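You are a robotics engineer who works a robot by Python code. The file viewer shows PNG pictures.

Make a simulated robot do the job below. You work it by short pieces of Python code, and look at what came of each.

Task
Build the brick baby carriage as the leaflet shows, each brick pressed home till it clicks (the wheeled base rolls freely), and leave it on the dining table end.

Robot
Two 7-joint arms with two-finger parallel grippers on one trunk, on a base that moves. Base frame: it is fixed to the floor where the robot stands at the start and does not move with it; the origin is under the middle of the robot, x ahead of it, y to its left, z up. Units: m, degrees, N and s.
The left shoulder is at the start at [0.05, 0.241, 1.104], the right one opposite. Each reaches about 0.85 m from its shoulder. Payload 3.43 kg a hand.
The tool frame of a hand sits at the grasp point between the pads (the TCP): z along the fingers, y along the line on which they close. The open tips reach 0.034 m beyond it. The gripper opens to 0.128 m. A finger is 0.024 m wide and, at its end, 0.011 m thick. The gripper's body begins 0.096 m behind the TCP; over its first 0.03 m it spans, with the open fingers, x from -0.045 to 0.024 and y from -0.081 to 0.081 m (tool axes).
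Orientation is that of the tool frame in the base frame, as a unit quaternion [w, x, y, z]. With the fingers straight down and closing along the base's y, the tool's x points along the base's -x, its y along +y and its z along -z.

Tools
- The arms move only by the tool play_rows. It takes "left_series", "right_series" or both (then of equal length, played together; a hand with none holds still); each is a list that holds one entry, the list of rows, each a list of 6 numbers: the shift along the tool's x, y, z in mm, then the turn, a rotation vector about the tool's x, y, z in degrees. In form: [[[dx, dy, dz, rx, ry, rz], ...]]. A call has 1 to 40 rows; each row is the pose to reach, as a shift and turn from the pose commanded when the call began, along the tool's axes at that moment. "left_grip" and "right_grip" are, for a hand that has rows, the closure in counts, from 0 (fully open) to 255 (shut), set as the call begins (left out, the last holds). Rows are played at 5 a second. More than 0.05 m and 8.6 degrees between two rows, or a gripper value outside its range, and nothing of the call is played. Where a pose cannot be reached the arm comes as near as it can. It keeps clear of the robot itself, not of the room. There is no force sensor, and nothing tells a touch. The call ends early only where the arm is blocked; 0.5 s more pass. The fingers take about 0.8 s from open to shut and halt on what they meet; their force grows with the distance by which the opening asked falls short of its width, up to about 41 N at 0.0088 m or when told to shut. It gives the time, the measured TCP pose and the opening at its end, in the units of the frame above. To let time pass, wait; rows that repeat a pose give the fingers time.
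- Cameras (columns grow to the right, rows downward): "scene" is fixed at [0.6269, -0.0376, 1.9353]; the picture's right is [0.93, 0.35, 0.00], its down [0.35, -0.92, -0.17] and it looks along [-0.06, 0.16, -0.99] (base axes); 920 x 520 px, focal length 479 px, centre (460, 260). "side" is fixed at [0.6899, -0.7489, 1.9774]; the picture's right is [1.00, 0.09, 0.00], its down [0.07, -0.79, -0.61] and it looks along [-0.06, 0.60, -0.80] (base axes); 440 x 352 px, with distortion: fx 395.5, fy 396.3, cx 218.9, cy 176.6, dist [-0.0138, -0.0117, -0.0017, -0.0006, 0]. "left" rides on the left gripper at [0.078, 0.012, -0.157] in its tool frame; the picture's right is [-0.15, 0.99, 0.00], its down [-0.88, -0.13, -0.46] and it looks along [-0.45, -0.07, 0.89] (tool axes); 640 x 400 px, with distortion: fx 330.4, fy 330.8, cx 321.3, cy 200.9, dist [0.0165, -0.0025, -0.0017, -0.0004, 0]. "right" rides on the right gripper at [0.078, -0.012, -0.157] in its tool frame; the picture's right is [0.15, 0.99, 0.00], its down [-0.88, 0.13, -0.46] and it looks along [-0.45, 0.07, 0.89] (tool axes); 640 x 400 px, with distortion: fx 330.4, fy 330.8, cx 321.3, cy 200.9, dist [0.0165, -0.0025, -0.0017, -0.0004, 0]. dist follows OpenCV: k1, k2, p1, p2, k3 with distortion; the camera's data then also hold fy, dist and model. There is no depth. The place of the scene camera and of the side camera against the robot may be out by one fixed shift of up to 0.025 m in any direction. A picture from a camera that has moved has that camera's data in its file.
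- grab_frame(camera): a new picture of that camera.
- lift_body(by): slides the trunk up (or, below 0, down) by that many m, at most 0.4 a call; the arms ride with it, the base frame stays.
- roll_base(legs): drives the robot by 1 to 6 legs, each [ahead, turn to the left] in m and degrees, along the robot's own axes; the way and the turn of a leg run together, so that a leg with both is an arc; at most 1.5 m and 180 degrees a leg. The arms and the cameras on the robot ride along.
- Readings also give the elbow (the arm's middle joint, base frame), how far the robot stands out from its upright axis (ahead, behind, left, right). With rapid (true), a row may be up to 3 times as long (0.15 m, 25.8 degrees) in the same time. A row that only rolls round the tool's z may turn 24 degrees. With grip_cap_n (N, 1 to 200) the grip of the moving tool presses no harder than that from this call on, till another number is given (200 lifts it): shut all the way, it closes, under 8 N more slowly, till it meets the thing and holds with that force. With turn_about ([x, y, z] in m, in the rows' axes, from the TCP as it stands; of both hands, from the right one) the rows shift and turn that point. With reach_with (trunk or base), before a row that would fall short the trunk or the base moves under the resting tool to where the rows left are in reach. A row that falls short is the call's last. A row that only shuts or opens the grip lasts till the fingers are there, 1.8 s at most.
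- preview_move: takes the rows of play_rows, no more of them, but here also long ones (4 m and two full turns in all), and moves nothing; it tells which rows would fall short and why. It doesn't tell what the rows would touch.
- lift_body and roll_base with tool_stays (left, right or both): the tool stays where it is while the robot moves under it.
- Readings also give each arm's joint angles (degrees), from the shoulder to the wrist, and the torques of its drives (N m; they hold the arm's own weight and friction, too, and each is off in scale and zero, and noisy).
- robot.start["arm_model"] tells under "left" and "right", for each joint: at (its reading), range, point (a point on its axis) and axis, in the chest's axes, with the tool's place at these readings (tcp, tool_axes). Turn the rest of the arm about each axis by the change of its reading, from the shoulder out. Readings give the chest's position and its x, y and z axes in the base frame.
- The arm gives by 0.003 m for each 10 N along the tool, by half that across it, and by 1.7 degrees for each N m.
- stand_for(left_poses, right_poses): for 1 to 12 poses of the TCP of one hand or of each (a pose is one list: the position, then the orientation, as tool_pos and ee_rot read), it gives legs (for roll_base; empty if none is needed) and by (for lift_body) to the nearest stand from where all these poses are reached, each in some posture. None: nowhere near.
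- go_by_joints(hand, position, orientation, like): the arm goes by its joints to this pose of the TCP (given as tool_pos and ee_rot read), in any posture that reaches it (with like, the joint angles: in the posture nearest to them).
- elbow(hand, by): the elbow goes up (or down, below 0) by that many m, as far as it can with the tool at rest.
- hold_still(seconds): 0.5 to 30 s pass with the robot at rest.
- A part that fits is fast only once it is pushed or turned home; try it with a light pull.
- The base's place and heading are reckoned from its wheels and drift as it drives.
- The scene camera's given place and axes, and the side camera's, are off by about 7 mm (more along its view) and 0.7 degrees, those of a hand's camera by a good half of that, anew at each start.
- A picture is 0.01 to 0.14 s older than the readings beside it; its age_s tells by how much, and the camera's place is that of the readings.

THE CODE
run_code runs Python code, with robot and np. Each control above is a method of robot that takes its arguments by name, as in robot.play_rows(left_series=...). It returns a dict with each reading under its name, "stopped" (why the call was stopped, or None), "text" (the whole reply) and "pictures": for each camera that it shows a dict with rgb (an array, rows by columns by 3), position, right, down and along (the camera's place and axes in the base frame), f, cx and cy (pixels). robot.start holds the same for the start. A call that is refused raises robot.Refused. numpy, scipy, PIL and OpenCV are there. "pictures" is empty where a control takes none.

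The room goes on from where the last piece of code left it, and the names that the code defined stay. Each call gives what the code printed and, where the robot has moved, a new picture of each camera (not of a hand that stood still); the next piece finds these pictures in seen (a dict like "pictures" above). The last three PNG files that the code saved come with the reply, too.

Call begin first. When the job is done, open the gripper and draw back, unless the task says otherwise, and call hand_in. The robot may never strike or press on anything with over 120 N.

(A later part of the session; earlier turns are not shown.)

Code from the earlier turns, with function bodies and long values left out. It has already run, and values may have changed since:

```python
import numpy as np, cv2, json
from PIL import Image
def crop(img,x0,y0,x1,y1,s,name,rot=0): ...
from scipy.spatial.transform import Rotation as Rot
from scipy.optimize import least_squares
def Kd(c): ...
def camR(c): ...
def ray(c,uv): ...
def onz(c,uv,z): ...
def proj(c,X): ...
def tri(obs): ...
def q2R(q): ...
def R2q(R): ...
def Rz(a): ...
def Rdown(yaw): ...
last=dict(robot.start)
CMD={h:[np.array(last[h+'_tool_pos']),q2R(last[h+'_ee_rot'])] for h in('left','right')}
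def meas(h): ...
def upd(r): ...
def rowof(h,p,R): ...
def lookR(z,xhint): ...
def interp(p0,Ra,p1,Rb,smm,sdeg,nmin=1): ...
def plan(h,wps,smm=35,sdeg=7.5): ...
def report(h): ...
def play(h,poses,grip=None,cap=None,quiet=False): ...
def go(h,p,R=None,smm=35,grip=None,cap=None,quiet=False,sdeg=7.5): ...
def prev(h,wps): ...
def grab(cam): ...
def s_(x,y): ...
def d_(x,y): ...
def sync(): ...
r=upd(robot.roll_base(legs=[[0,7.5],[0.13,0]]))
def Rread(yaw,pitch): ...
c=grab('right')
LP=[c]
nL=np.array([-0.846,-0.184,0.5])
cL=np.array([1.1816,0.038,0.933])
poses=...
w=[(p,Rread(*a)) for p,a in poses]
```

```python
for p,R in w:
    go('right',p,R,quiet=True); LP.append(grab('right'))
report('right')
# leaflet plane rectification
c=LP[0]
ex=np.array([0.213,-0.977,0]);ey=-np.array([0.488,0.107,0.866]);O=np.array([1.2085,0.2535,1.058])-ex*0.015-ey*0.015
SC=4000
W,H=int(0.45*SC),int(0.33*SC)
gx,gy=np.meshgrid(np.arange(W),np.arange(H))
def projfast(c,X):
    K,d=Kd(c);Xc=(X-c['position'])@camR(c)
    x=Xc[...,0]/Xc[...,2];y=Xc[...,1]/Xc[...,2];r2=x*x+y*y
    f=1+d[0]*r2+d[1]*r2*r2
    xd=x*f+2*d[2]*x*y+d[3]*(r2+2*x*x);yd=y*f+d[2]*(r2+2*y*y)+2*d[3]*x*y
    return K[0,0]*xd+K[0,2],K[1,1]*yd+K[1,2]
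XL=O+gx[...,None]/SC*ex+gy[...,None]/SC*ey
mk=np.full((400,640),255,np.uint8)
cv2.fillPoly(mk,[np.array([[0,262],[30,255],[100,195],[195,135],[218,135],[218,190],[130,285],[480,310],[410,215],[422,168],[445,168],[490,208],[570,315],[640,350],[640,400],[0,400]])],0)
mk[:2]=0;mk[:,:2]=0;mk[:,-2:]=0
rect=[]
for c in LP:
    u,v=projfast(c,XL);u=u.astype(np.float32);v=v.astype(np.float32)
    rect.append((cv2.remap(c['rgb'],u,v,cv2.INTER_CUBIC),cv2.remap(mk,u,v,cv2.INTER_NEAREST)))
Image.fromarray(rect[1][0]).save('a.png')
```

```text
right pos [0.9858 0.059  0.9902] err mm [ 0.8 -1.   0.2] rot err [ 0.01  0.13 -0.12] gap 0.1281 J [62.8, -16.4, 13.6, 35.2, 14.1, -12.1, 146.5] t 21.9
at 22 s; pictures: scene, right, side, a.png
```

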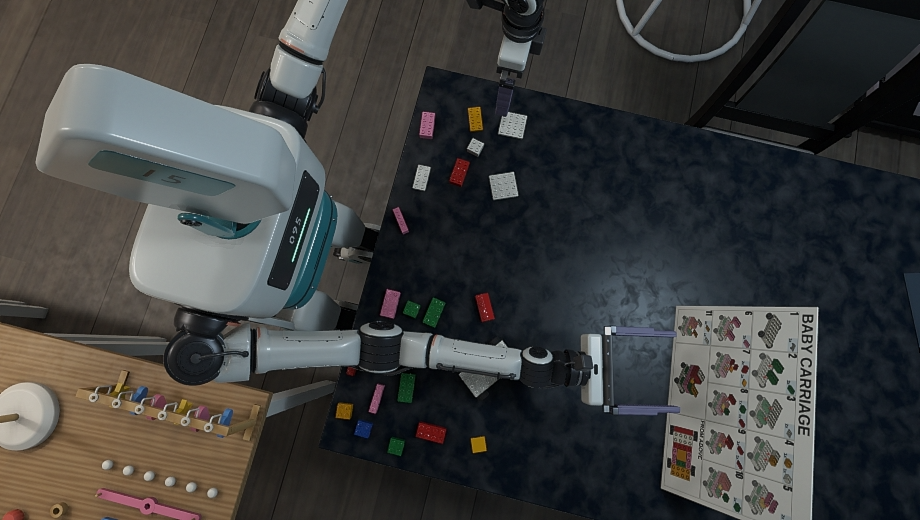

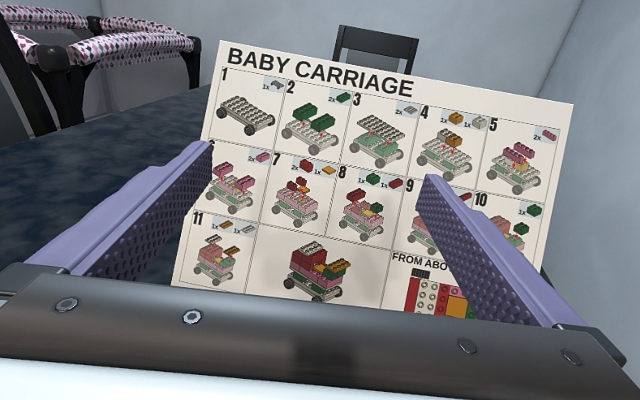

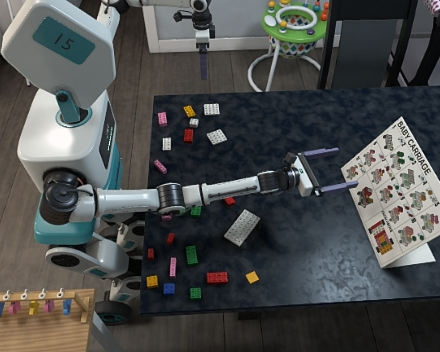

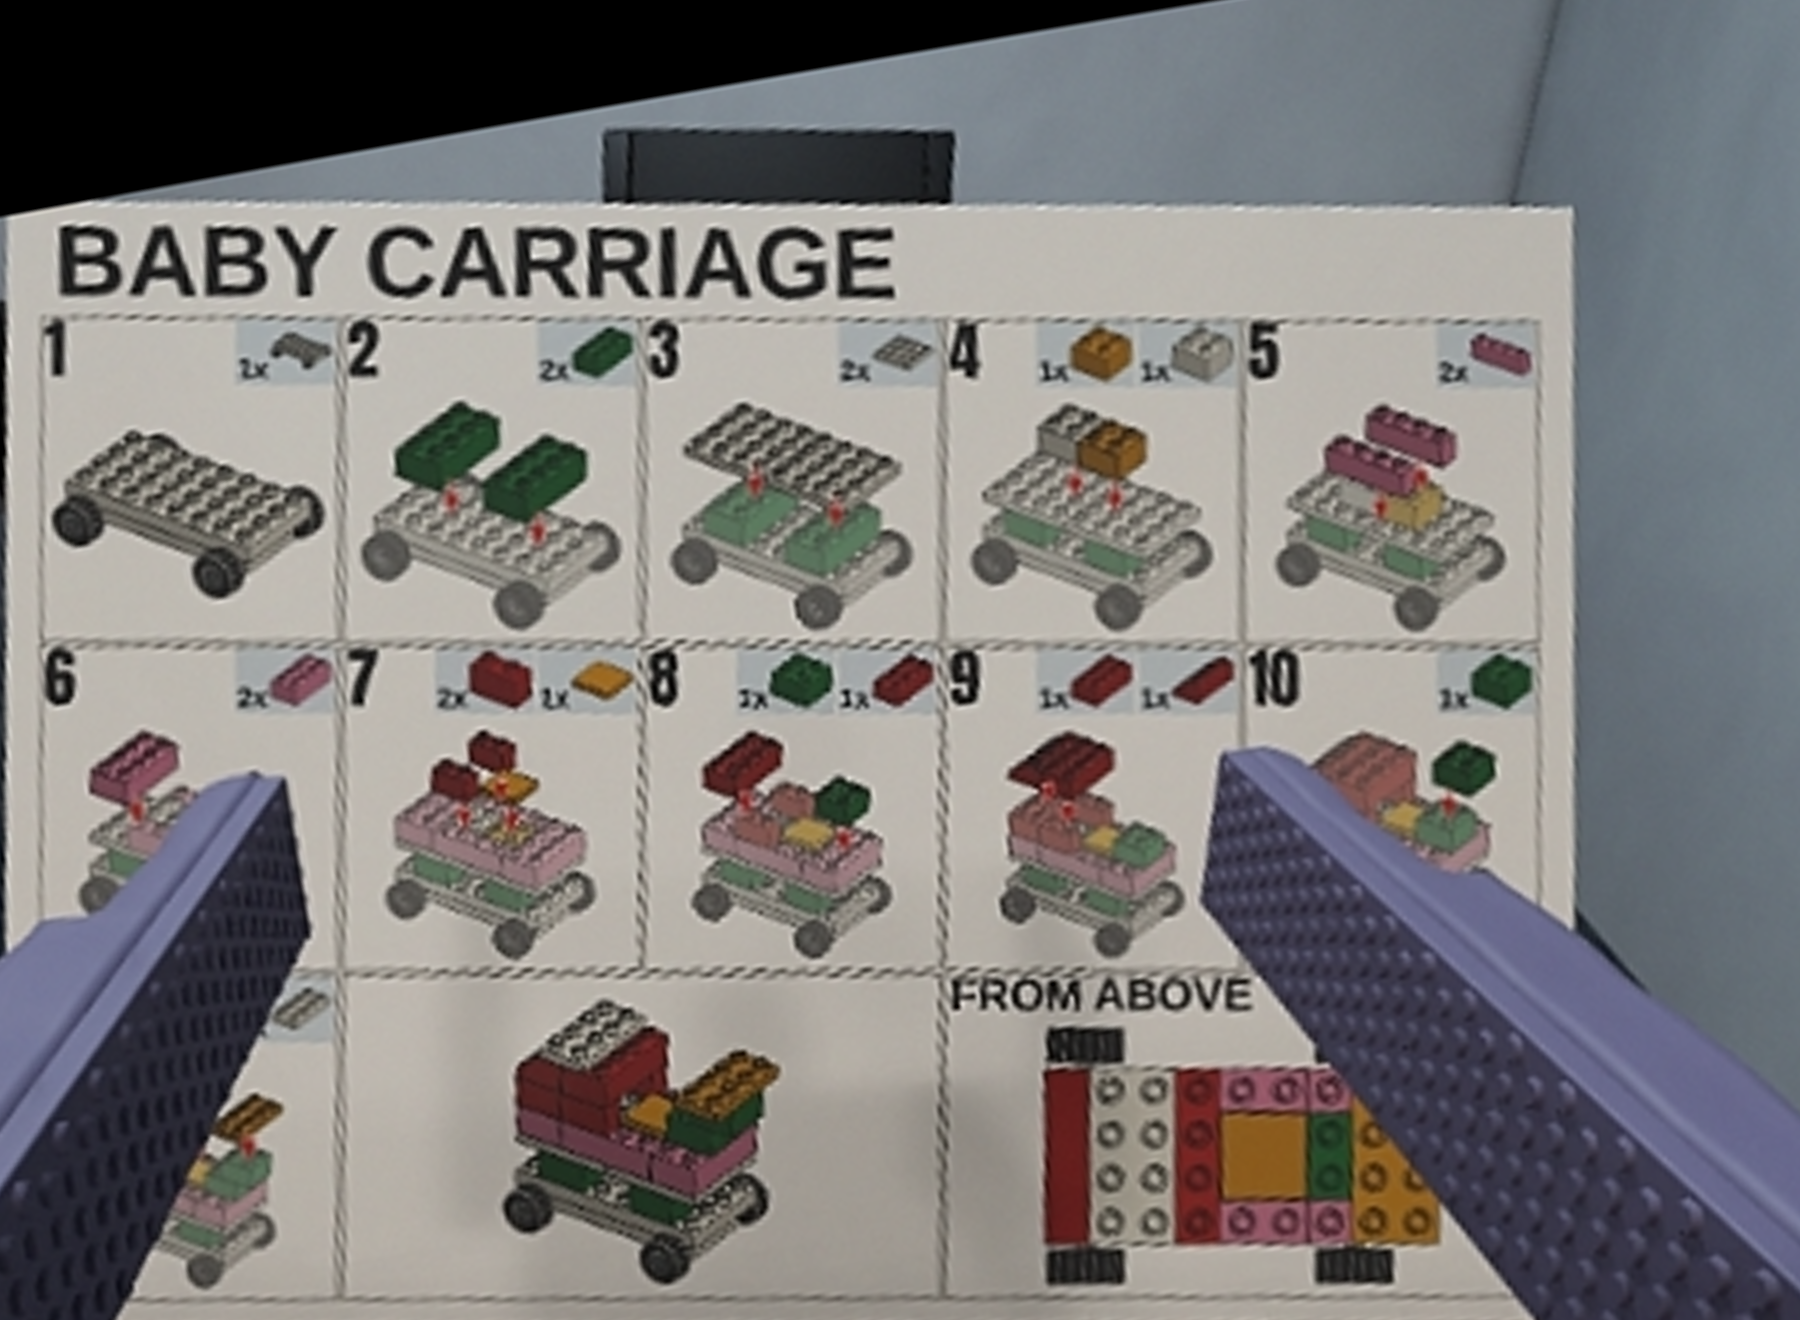

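```python
import time
t0=time.time()
O2=O+ey*0.04
W,H=1640,1240
gx,gy=np.meshgrid(np.arange(W),np.arange(H))
XL=O2+gx[...,None]/SC*ex+gy[...,None]/SC*ey
maps=[];rect=[]
for c in LP:
    u,v=projfast(c,XL);u=u.astype(np.float32);v=v.astype(np.float32);maps.append((u,v))
    rect.append((cv2.remap(c['rgb'],u,v,cv2.INTER_LANCZOS4),cv2.remap(mk,u,v,cv2.INTER_NEAREST)))
sift=cv2.SIFT_create()
pm=np.zeros((H,W),np.uint8);pm[60:1170,30:1560]=255
def feats(im,m): return sift.detectAndCompute(cv2.cvtColor(im,cv2.COLOR_RGB2GRAY),cv2.erode(m&pm,np.ones((21,21),np.uint8)))
acc=rect[1][0].astype(np.float32)*(rect[1][1][...,None]>0);wt=(rect[1][1]>0).astype(np.float32)
al={1:rect[1]}
for i in [0,8,7,9,2,15,3,10,4,5,6,11,12,13,14]:
    ref=(acc/np.maximum(wt,1)[...,None]).astype(np.uint8);rm=(wt>0).astype(np.uint8)*255
    k1,d1=feats(ref,rm);k2,d2=feats(*rect[i])
    ms=[m for m,n in cv2.BFMatcher().knnMatch(d2,d1,k=2) if m.distance<0.75*n.distance]
    Hm,inl=cv2.findHomography(np.float32([k2[m.queryIdx].pt for m in ms]),np.float32([k1[m.trainIdx].pt for m in ms]),cv2.RANSAC,2.0)
    im=cv2.warpPerspective(rect[i][0],Hm,(W,H),flags=cv2.INTER_CUBIC);m=cv2.warpPerspective(rect[i][1],Hm,(W,H),flags=cv2.INTER_NEAREST)
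    m=cv2.erode(m,np.ones((9,9),np.uint8))
    al[i]=(im,m);acc+=im*(m[...,None]>0);wt+=m>0
    print(i,len(ms),inl.sum(),end='; ')
LF=acc/np.maximum(wt,1)[...,None]
sh=LF+1.5*(LF-cv2.GaussianBlur(LF,(0,0),2.2))
LFs=(np.clip(sh/215,0,1)**0.8*255).astype(np.uint8)
crop(LFs,30,150,950,490,2,'a.png');crop(LFs,930,150,1550,820,2.2,'b.png');crop(LFs,30,480,950,820,2,'c.png')
print(time.time()-t0)
```

```text
0 833 356; 8 813 453; 7 712 395; 9 1131 683; 2 1014 619; 15 1049 702; 3 1151 775; 10 1153 745; 4 1114 763; 5 1110 753; 6 874 552; 11 1019 663; 12 866 502; 13 1063 701; 14 1005 698; 68.69525122642517
at 22 s; pictures: a.png, b.png, c.png
```

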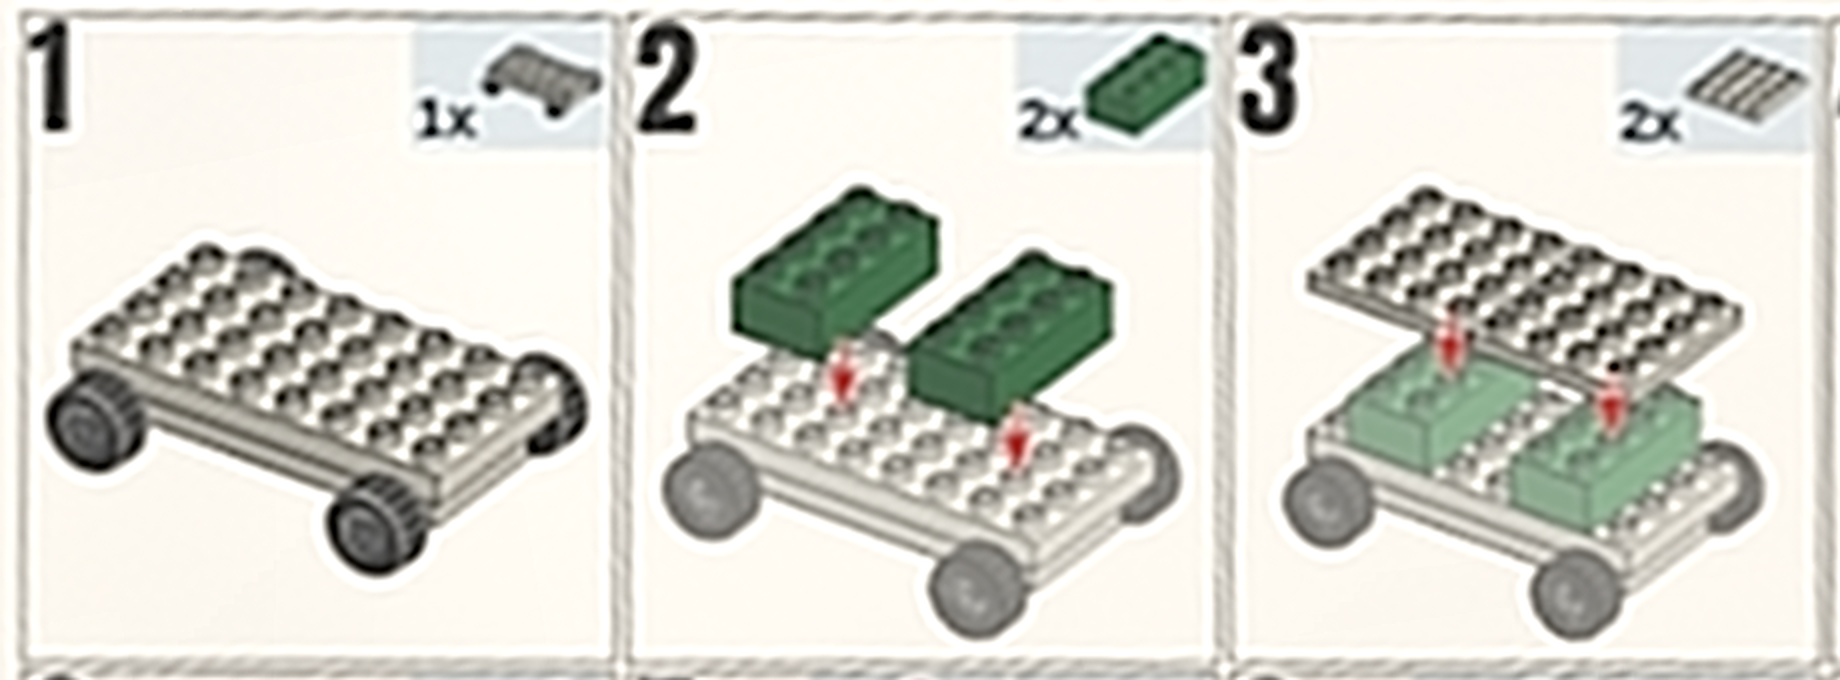

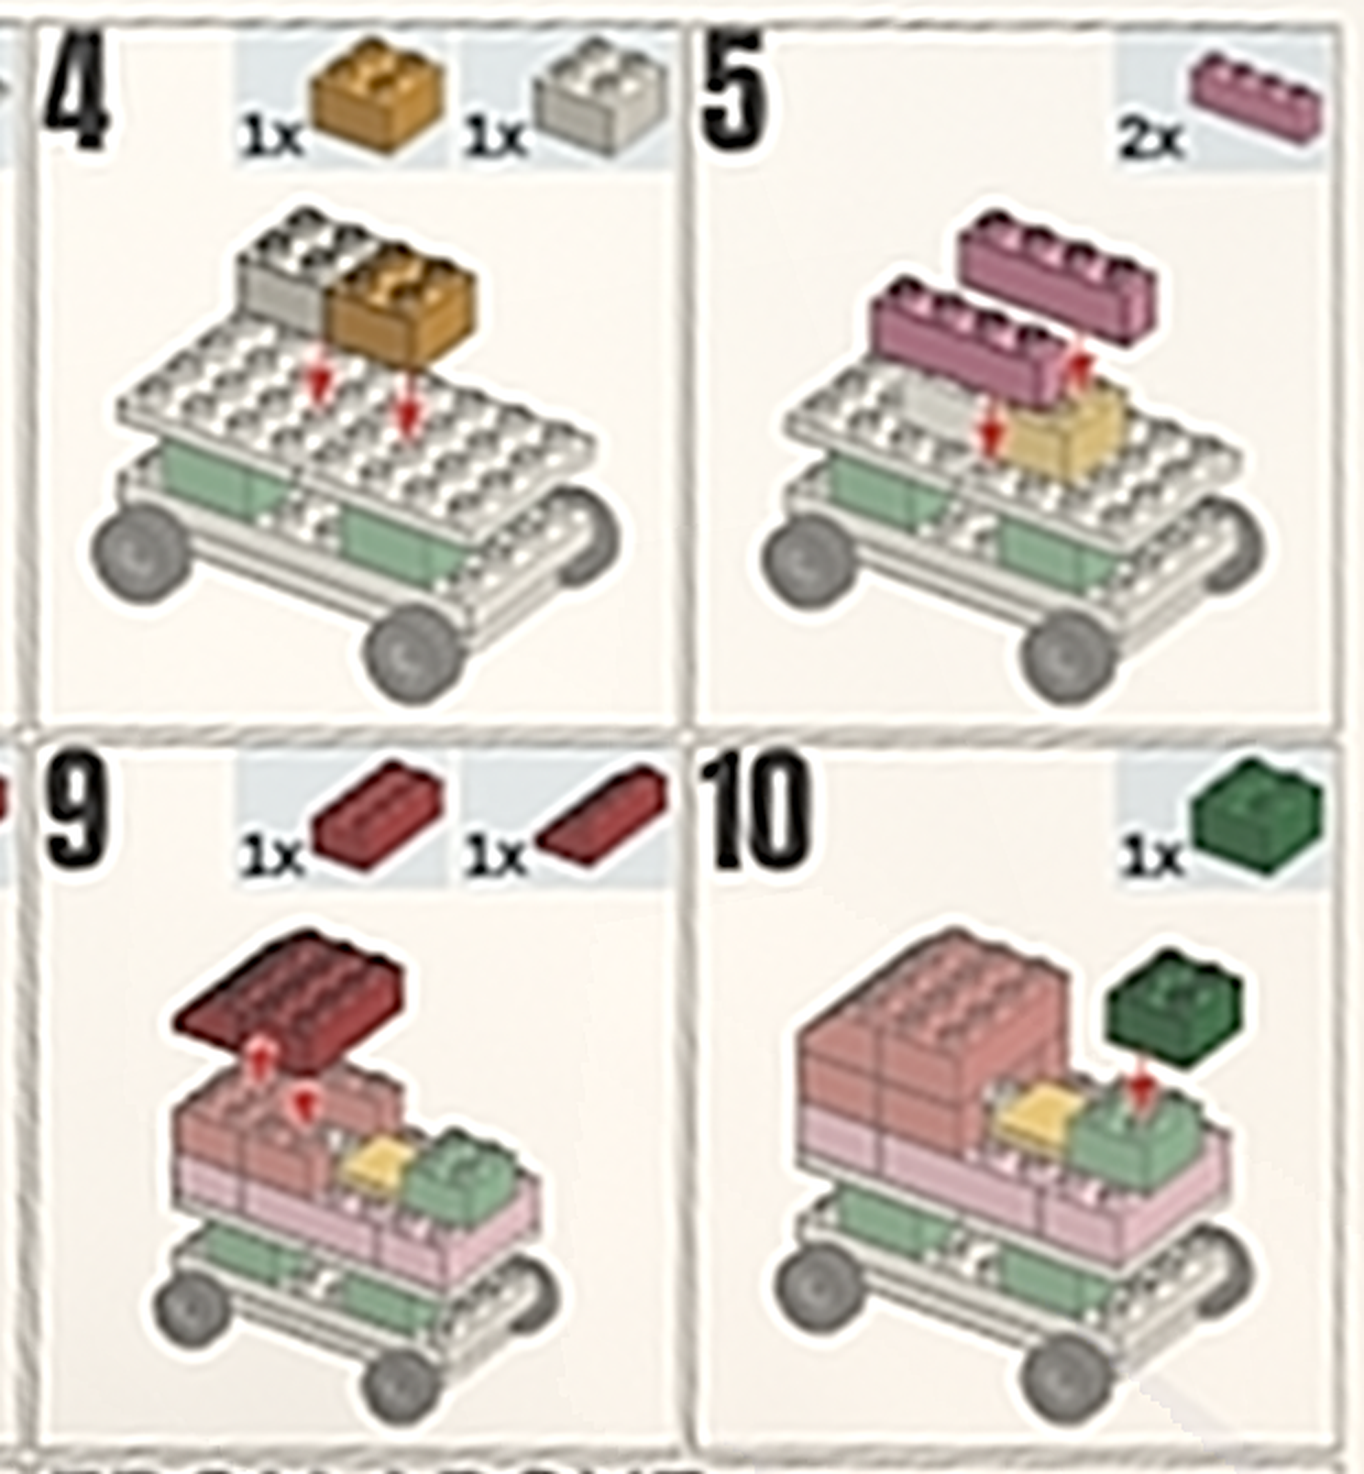

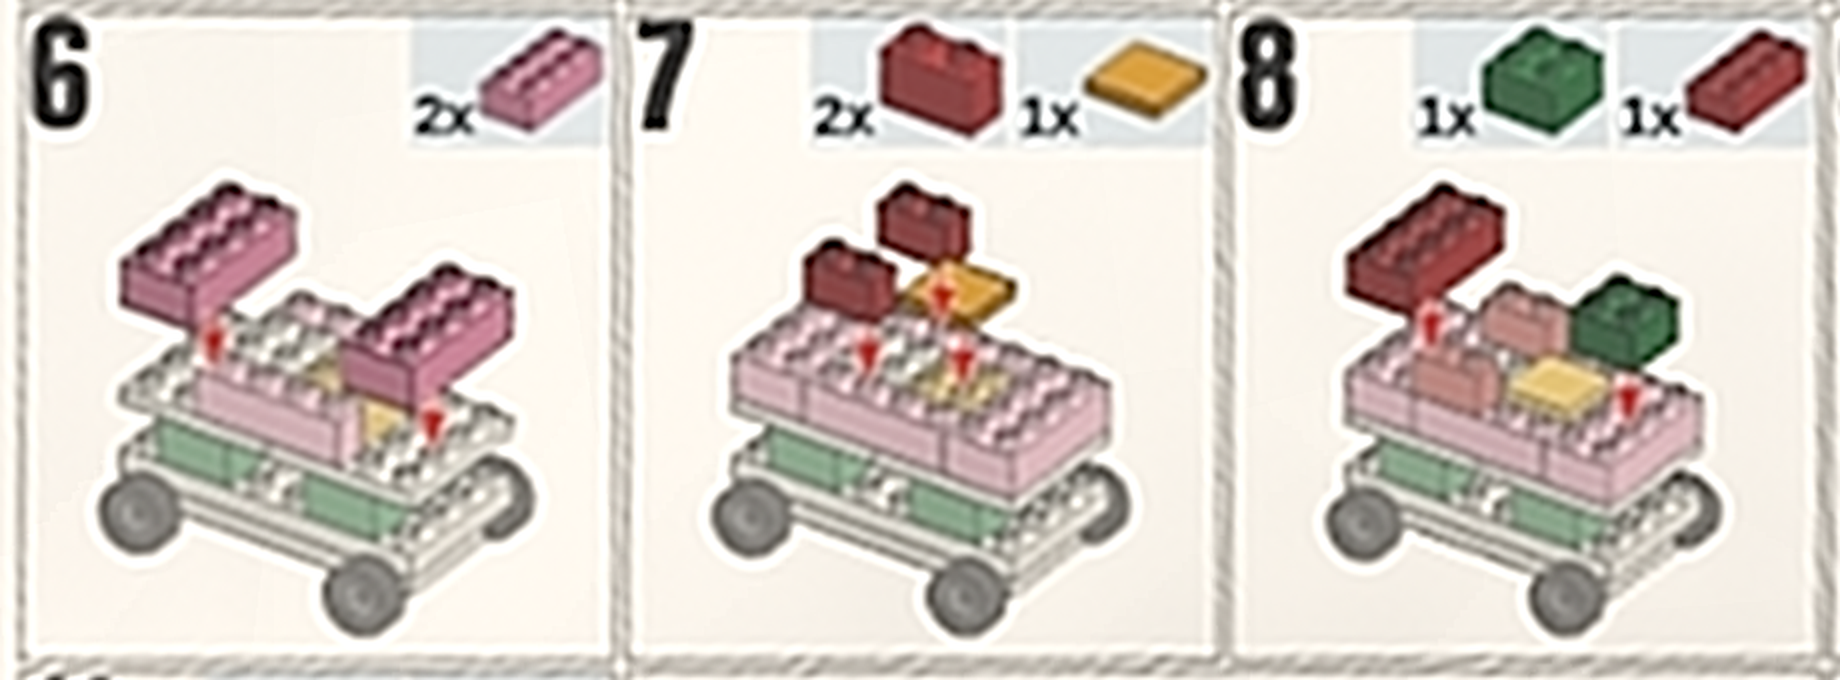

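```python
crop(LFs,30,800,850,1150,2.2,'a.png');crop(LFs,930,800,1550,1150,2.2,'b.png')
Image.fromarray(LFs).save('leaflet.png')
import os; print(os.cpu_count())
```

```text
2
at 22 s; pictures: a.png, b.png, leaflet.png
```

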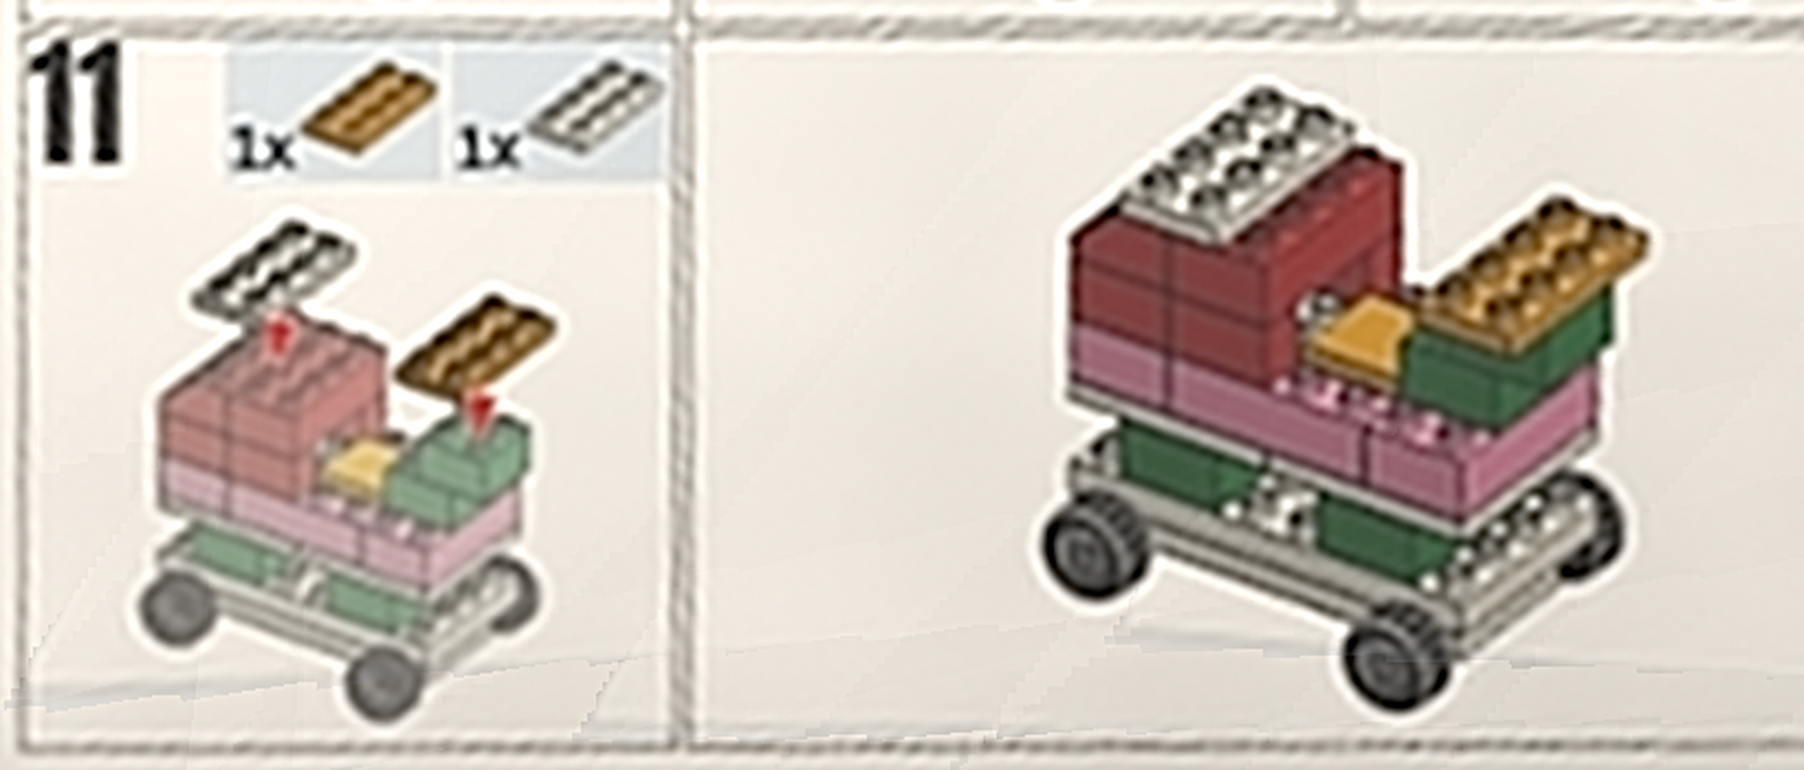

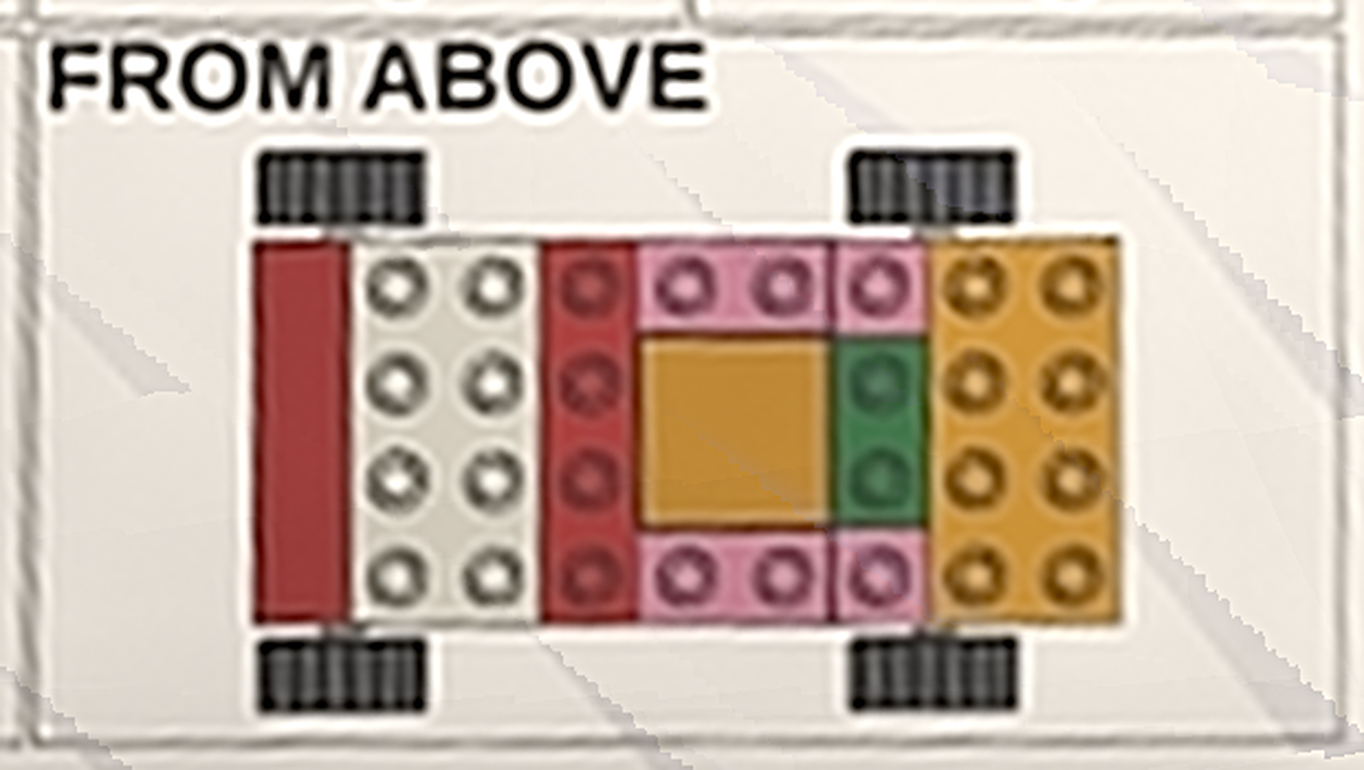

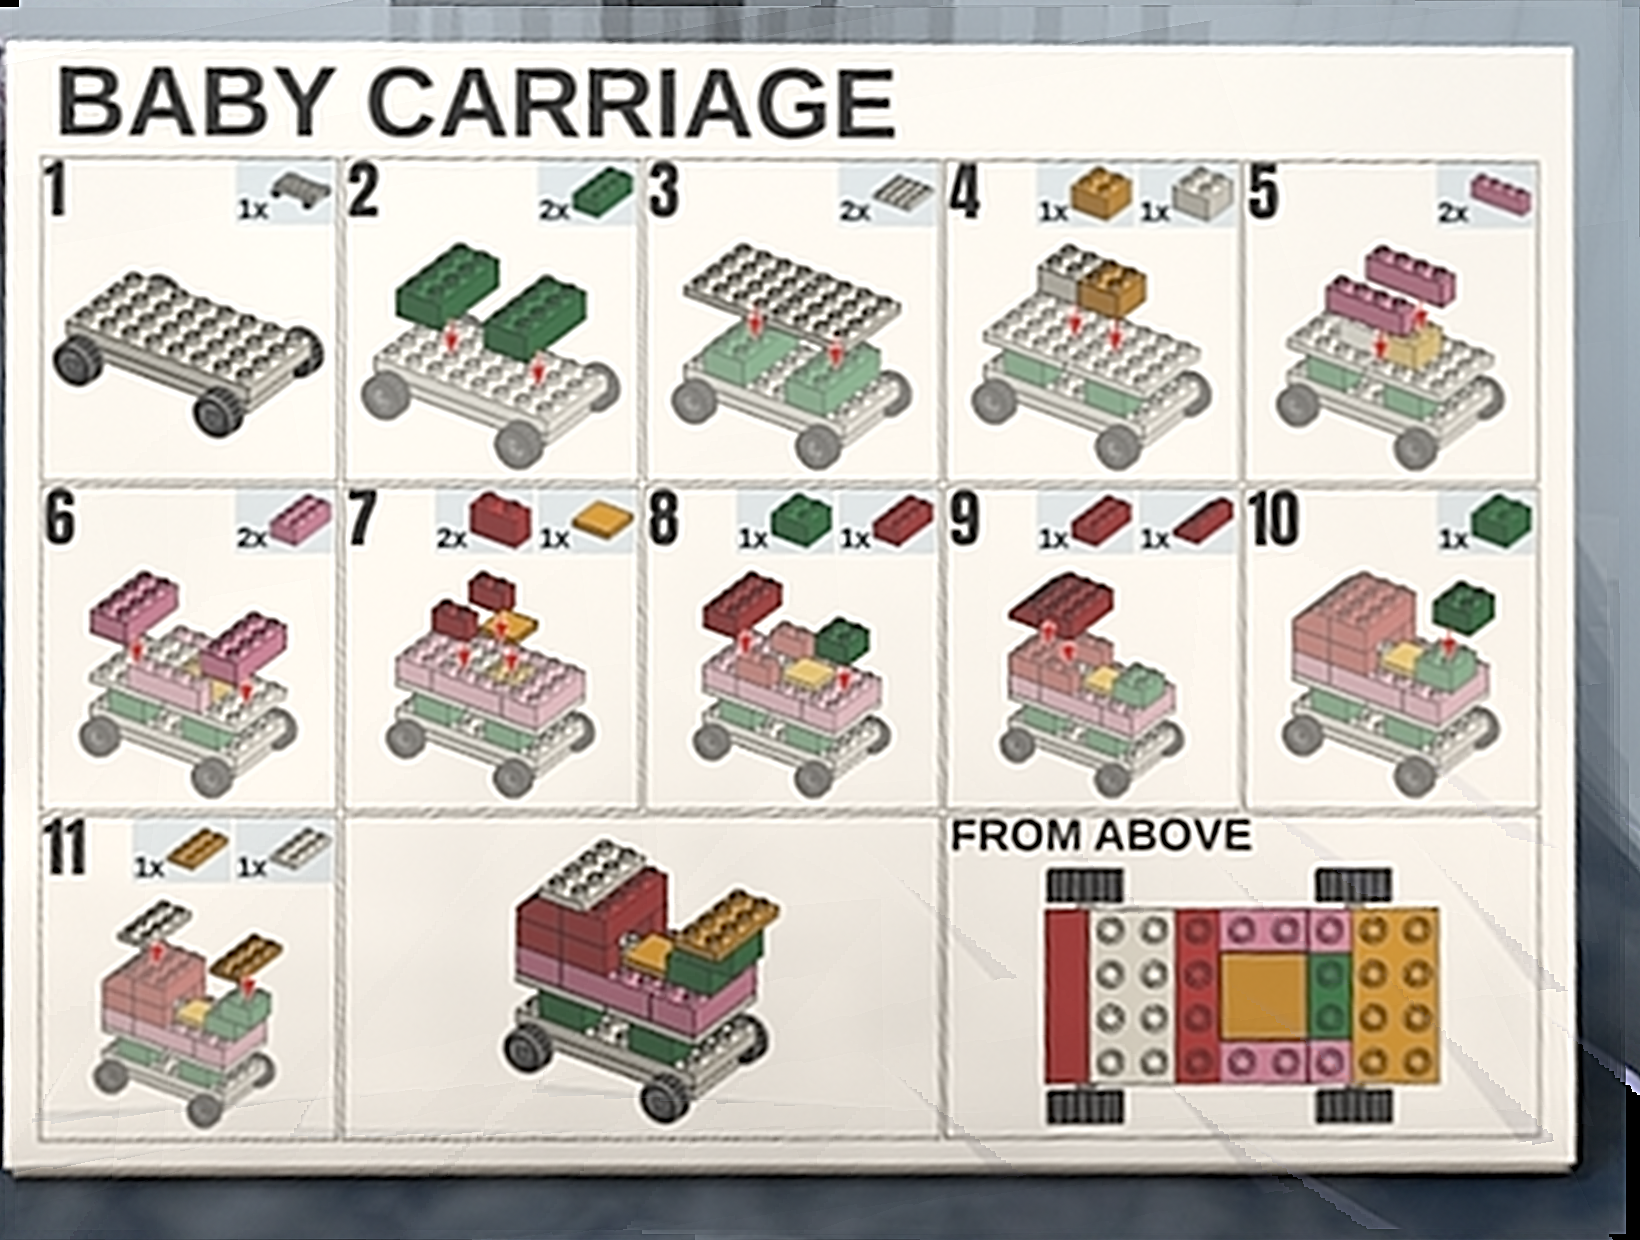

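```python
w=[([0.85,-0.06,1.0],Rread(16,10)),([0.56,-0.10,0.95],Rdown(97.5))]
print(prev('right',w))
play('right',plan('right',w))
print(last['right_elbow'],last['chest position'])
```

```text
right hand would fall short: row 2 (row 2: the arm would meet the robot's body; short by 0.276 m and 112.0 degrees; another posture of the arm reaches the last pose; with reach_with the robot looks for a place from which the rows are in reach)
!!! None time_s: 24.3
left_tool_pos: [0.5121, 0.4951, 1.0523]
left_ee_rot: [0.0, -0.065, 0.998, 0.0]
left_finger_gap: 0.1281
left_joint angles: [-25.7, 125.4, 31.6, 87.7, 121.4, -92.1, 15.8]
left_joint torques: [9.14, 7.71, 5.78, -3.28, -0.06, -0.11, 0.0]
left_elbow: [0.211, 0.5203, 1.2645]
right_tool_pos: [0.8293, -0.0645, 0.9965]
right_ee_rot: [-0.085, 0.79, 0.04, 0.606]
right_finger_gap: 0.1281
right_joint angles: [32.1, -18.9, 5.2, 103.2, -8.0, -58.7, 171.6]
right_joint torques: [12.77, -2.3, -3.23, 4.85, 0.14, 0.99, -0.05]
right_elbow: [0.3701, -0.096, 0.869]
right hand out of reach, approached as far as the arm can: row 8 (row 8: the arm would meet the robot's body; short by 0.015 m and 6.0 degrees)
right joints allow a turn about the tool's z of: [0.0, -360.0]
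trunk travel left (down, up): [-0.276, 0.125]
robot x, y, heading: [0.1263, 0.0174, 7.7]
stands out: [0.72, 0.28, 0.557, 0.305]
chest position: [0.1314, 0.0169, 1.1039]
chest axes: [[0.9915, 0.1301, 0.0], [-0.1301, 0.9915, 0.0], [0.0, 0.0, 1.0]]
Traceback (most recent call last):
  File "code13", line 4, in <module>
    play('right',plan('right',w))
    ~~~~^^^^^^^^^^^^^^^^^^^^^^^^^
  File "code4", line 27, in play
    CMD[h]=list(meas(h)); raise RuntimeError('stopped')
                          ^^^^^^^^^^^^^^^^^^^^^^^^^^^^^
RuntimeError: stopped
at 24 s; pictures: scene, right, side
```

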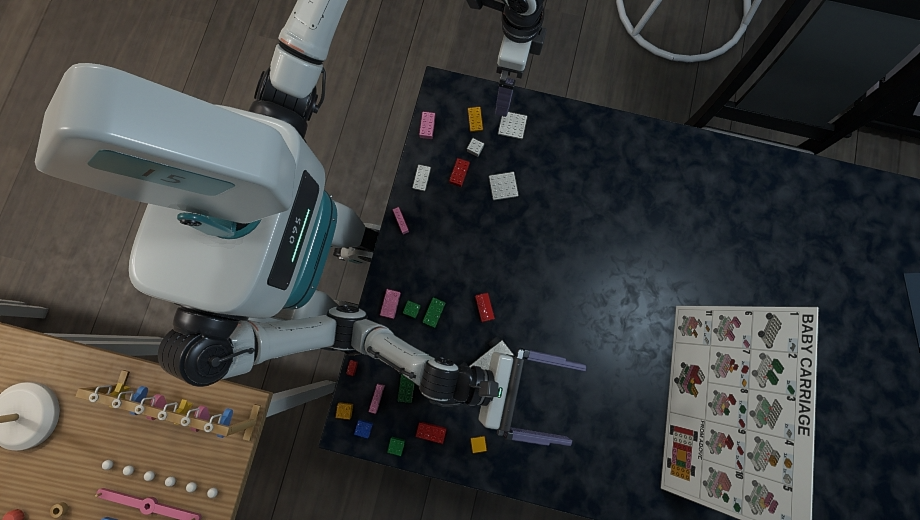

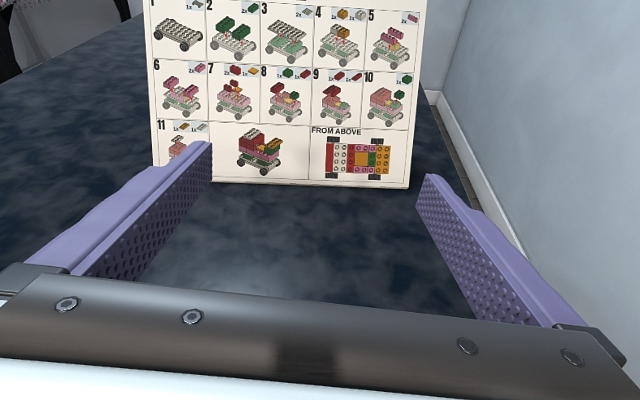

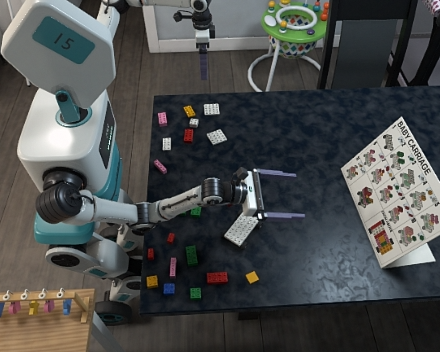

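```python
def chk(h,poses):
    for i in range(0,1):
        idx=np.unique(np.linspace(0,len(poses)-1,min(40,len(poses))).astype(int))
        t=prev(h,[poses[k] for k in idx])
        if 'every row is in reach' not in t: raise RuntimeError('preview: '+t)
def go(h,p,R=None,smm=35,grip=None,cap=None,quiet=False,sdeg=7.5,check=True):
    ps=plan(h,[(p,R)],smm,sdeg)
    if check: chk(h,ps)
    return play(h,ps,grip,cap,quiet)
go('right',[0.86,-0.10,1.12],Rread(12,10))
print(last['right_elbow'])
r=upd(robot.elbow(hand='right',by=0.25)); print(r['text'])
```

```text
right pos [ 0.8611 -0.0998  1.1201] err mm [1.1 0.2 0.1] rot err [-0.06  0.03  0.39] gap 0.1281 J [50.3, -11.1, 8.1, 98.1, -0.8, -68.1, 166.9] t 25.7
[0.4511, -0.127, 0.9239]
time_s: 26.1
left_tool_pos: [0.5121, 0.4952, 1.0523]
left_ee_rot: [0.0, -0.065, 0.998, 0.0]
left_finger_gap: 0.1281
left_joint angles: [-25.7, 125.4, 31.6, 87.7, 121.4, -92.1, 15.7]
left_joint torques: [8.61, 8.49, 5.78, -3.38, -0.07, -0.1, 0.02]
left_elbow: [0.2114, 0.5181, 1.2683]
right_tool_pos: [0.861, -0.0998, 1.1199]
right_ee_rot: [-0.069, 0.761, 0.083, 0.639]
right_finger_gap: 0.1281
right_joint angles: [50.2, -11.1, 8.1, 98.1, -0.9, -68.0, 166.9]
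right_joint torques: [13.59, -0.52, -2.4, 4.15, 0.15, 1.08, -0.01]
right_elbow: [0.452, -0.1256, 0.9212]
right hand out of reach, approached as far as the arm can: row 1
trunk travel left (down, up): [-0.276, 0.125]
robot x, y, heading: [0.1263, 0.0174, 7.7]
stands out: [0.749, 0.28, 0.557, 0.301]
chest position: [0.1314, 0.0169, 1.1037]
chest axes: [[0.9915, 0.1301, 0.0], [-0.1301, 0.9915, 0.0], [0.0, 0.0, 1.0]]
at 26 s; pictures: scene, right, side
```

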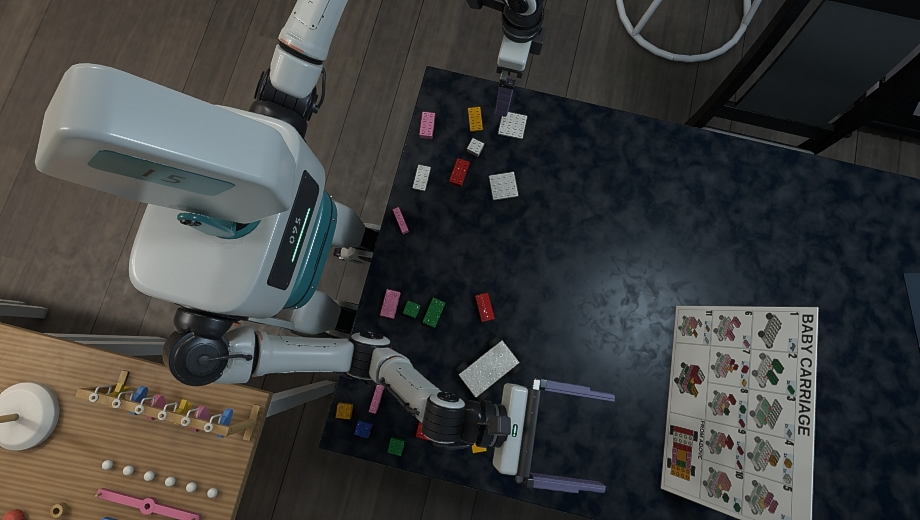

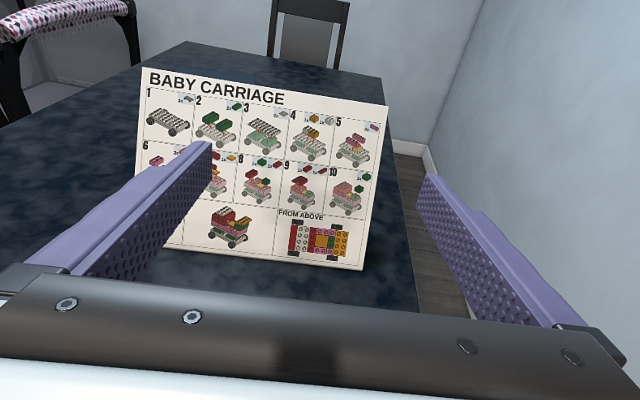

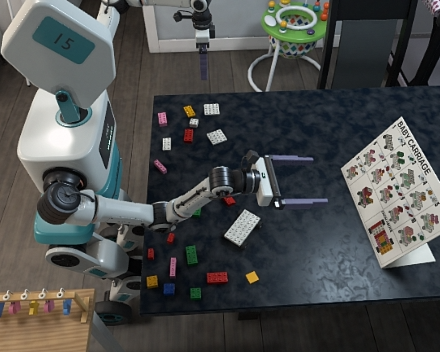

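```python
AM=robot.start['arm_model']
def fk(h,q,all=False):
    m=AM[h];R=np.eye(3);t=np.zeros(3);pts=[]
    for a,pt,ax,qi in zip(m['at'],m['point'],m['axis'],q):
        pt=np.array(pt);ax=np.array(ax);ax=ax/np.linalg.norm(ax)
        pts.append(R@pt+t)
        Ri=cv2.Rodrigues(ax*np.radians(qi-a))[0]
        t=R@(pt-Ri@pt)+t;R=R@Ri
    C=np.array(last['chest axes']).T;c0=np.array(last['chest position'])
    p=C@(R@np.array(m['tcp'])+t)+c0;Rt=C@R@np.array(m['tool_axes']).T
    if all: return p,Rt,[C@x+c0 for x in pts]
    return p,Rt
def ik(h,p,R,q0,w=1e-4):
    rg=np.array(AM[h]['range']);q0=np.clip(np.array(q0,float),rg[:,0]+3,rg[:,1]-3)
    def f(q):
        a,b=fk(h,q);return np.r_[(a-p),0.2*Rot.from_matrix(b@R.T).as_rotvec(),w*np.radians(q-q0)*10]
    s=least_squares(f,q0,bounds=(rg[:,0]+2,rg[:,1]-2))
    return s.x,np.linalg.norm(s.fun[:6])
print(fk('right',last['right_joint angles'])[0],last['right_tool_pos'])
tp=np.array([0.62,-0.08,1.03])
q,e=ik('right',tp,Rdown(7.5),AM['right']['at']);print(q,e,fk('right',q,True)[2][3])
qn=np.array(last['right_joint angles'])
for s in np.linspace(0,1,9):
    p,R,pts=fk('right',qn+(q-qn)*s,True);print(np.round(p,3),np.round(pts[3],3),np.round(R[:,2],2))
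```

```text
[ 0.8605 -0.0996  1.1198] [0.861, -0.0998, 1.1199]
[ 106.4631   33.7476  -83.5278   90.1302  104.1836 -105.3059   59.0605] 3.995250267934327e-06 [ 0.4876 -0.3366  1.1821]
[ 0.86 -0.1   1.12] [ 0.45  -0.127  0.924] [ 0.96  0.21 -0.17]
[ 0.83  -0.014  1.185] [ 0.476 -0.15   0.954] [ 0.89  0.43 -0.13]
[0.786 0.057 1.207] [ 0.497 -0.174  0.987] [ 0.78  0.59 -0.2 ]
[0.744 0.101 1.193] [ 0.511 -0.199  1.022] [ 0.67  0.66 -0.34]
[0.71  0.113 1.156] [ 0.519 -0.225  1.057] [ 0.56  0.63 -0.54]
[0.686 0.094 1.111] [ 0.521 -0.252  1.092] [ 0.46  0.51 -0.73]
[0.667 0.048 1.07 ] [ 0.516 -0.279  1.126] [ 0.34  0.33 -0.88]
[ 0.647 -0.014  1.042] [ 0.504 -0.308  1.156] [ 0.19  0.14 -0.97]
[ 0.62 -0.08  1.03] [ 0.488 -0.337  1.182] [-0. -0. -1.]
at 26 s; pictures: none, as the robot has not moved
```

```python
def goj(h,p,R,like):
    r=upd(robot.go_by_joints(hand=h,position=list(map(float,p)),orientation=R2q(R),like=list(map(float,like))))
    CMD[h]=[np.array(p,float),R.copy()];print(r['stopped']);report(h);return r
r=goj('right',tp,Rdown(7.5),q)
go('right',[0.58,-0.12,0.93],Rdown(7.5)); print(last['right_elbow'])
```

```text
None
right pos [ 0.621  -0.0808  1.0308] err mm [ 1.  -0.8  0.8] rot err [-0.11 -0.01  0.07] gap 0.1281 J [104.0, 33.5, -80.2, 90.0, 102.2, -107.3, 59.3] t 29.2
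right pos [ 0.5806 -0.1204  0.9294] err mm [ 0.6 -0.4 -0.6] rot err [-0.11 -0.12 -0.05] gap 0.1281 J [97.1, 46.6, -87.9, 109.7, 96.9, -95.2, 63.5] t 30.4
[0.4634, -0.3955, 1.1358]
at 30 s; pictures: scene, right, side
```

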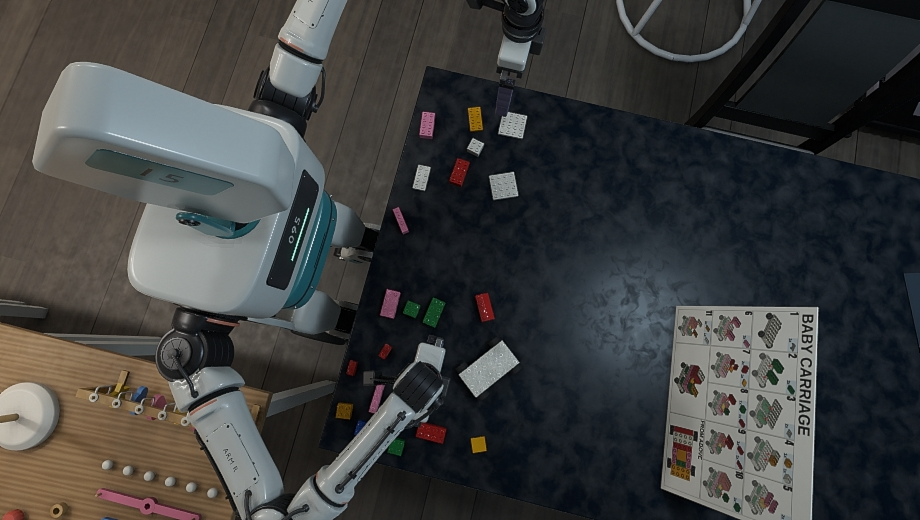

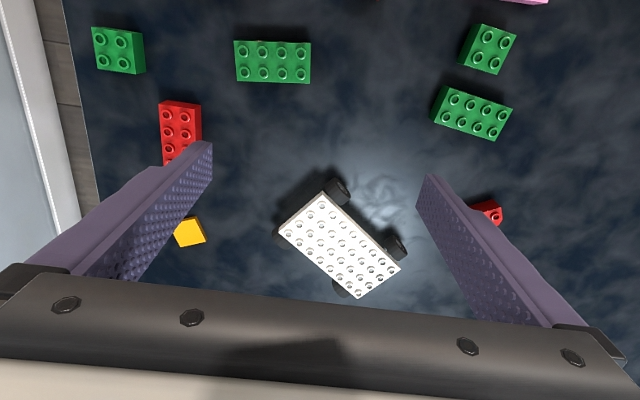

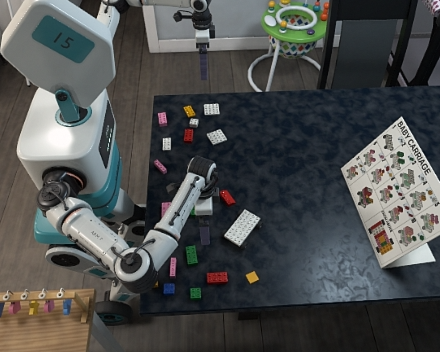

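```python
CAL={'right':[],'left':[]}
def tilt(yaw,rx,ry): return Rdown(yaw)@Rot.from_rotvec([rx,ry,0],degrees=True).as_matrix()
def viewpose(T,yaw,rx,ry,d,off=(0,0)):
    R=tilt(yaw,rx,ry); return np.array(T)-R@np.array([off[0],off[1],d]),R
T=[0.53,0.0,0.77]
vs=[(7,0,0,0.075,(0,0)),(7,0,15,0.10,(0.0,0.0)),(-25,0,0,0.10,(0.01,0)),(-25,10,-12,0.10,(0,0)),(7,-15,0,0.11,(0,0)),(40,0,0,0.08,(0.03,0)),(40,15,0,0.13,(0,0.01)),(70,0,-15,0.09,(0,0)),(97,0,0,0.075,(0,0)),(97,0,0,0.16,(-0.02,0)),(97,-12,12,0.10,(0,0)),(130,0,0,0.09,(0.02,0.02)),(160,0,0,0.09,(0,0)),(160,0,-12,0.13,(0,0)),(130,12,0,0.11,(0,-0.01)),(97,0,0,0.075,(0.04,-0.04))]
for v in vs:
    p,R=viewpose(T,*v)
    try:
        go('right',p,R,quiet=True); robot.hold_still(seconds=0.5); c=grab('right'); CAL['right'].append(c)
        print(v,np.round((c['tp']-p)*1000,1),np.round(Rot.from_matrix(c['tR']@R.T).as_rotvec(degrees=True),2),last['right_elbow'],last['chest position'])
    except RuntimeError as e: print(v,e)
def sheet(ims,n,name,s=1):
    ims=[cv2.resize(i,None,fx=s,fy=s,interpolation=cv2.INTER_AREA if s<1 else cv2.INTER_CUBIC) for i in ims]
    while len(ims)%n: ims.append(np.zeros_like(ims[0]))
    Image.fromarray(np.vstack([np.hstack(ims[i:i+n]) for i in range(0,len(ims),n)])).save(name)
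sheet([c['rgb'][:310] for c in CAL['right']],4,'a.png',0.6)
```

```text
(7, 0, 0, 0.075, (0, 0)) [ 0.  -1.1  0.5] [-0.01  0.11 -0.12] [0.5107, -0.2998, 1.1035] [0.131, 0.0173, 1.1044]
(7, 0, 15, 0.1, (0.0, 0.0)) [-0.4  0.   0.5] [0.21 0.33 0.03] [0.5159, -0.2728, 1.0999] [0.1311, 0.0173, 1.1044]
(-25, 0, 0, 0.1, (0.01, 0)) [ 0.  -0.1  0.1] [-0.14 -0.09 -0.07] [0.5085, -0.3053, 1.1217] [0.1311, 0.0182, 1.1049]
(-25, 10, -12, 0.1, (0, 0)) [-0.8  0.5  1.2] [-0.1  -0.21 -0.05] [0.5201, -0.2143, 1.141] [0.1311, 0.0181, 1.1049]
(7, -15, 0, 0.11, (0, 0)) [ 0.5 -0.2 -0.7] [-0.04 -0.01  0.05] [0.4742, -0.3807, 1.1032] [0.1318, 0.0187, 1.1029]
(40, 0, 0, 0.08, (0.03, 0)) [-0.6  0.4 -0.8] [-0.18 -0.19  0.13] [0.517, -0.278, 1.111] [0.1319, 0.0177, 1.109]
(40, 15, 0, 0.13, (0, 0.01)) [-0.2  0.2 -0.9] [-0.1  -0.2   0.03] [0.5192, -0.2296, 1.1538] [0.132, 0.0178, 1.109]
(70, 0, -15, 0.09, (0, 0)) [ 1.3 -0.1  0.4] [ 0.25 -0.09 -0.22] [0.4765, -0.3777, 1.1027] [0.132, 0.0177, 1.1091]
(97, 0, 0, 0.075, (0, 0)) [ 1.1 -1.   1.4] [0.07 0.25 0.06] [0.5138, -0.2943, 1.1168] [0.1304, 0.0179, 1.1113]
(97, 0, 0, 0.16, (-0.02, 0)) [-0.7 -0.9  0.1] [ 0.01 -0.16 -0.03] [0.5004, -0.3175, 1.1575] [0.1304, 0.0172, 1.1136]
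(97, -12, 12, 0.1, (0, 0)) [ 0.2  1.4 -0.5] [-0.33  0.27 -0.11] [0.5227, -0.2121, 1.1244] [0.13, 0.017, 1.1137]
(130, 0, 0, 0.09, (0.02, 0.02)) [ 0.5  0.  -0.1] [-0.05 -0.1  -0.05] [0.5178, -0.2713, 1.1177] [0.132, 0.0171, 1.1175]
(160, 0, 0, 0.09, (0, 0)) [-0.2  0.1  0.2] [-0.07  0.25  0.19] [0.5099, -0.3012, 1.1158] [0.132, 0.0172, 1.1175]
(160, 0, -12, 0.13, (0, 0)) [ 0.   0.  -1.1] [0.06 0.35 0.19] [0.5058, -0.3124, 1.1165] [0.1323, 0.0173, 1.1171]
(130, 12, 0, 0.11, (0, -0.01)) [ 0.4 -0.1 -0.7] [-0.03 -0.11  0.16] [0.4934, -0.3535, 1.1231] [0.1321, 0.0172, 1.1173]
(97, 0, 0, 0.075, (0.04, -0.04)) [-0.3  0.2  0.4] [ 0.08  0.09 -0.03] [0.5166, -0.2627, 1.1019] [0.131, 0.0182, 1.1194]
at 59 s; pictures: scene, right, side, a.png
```

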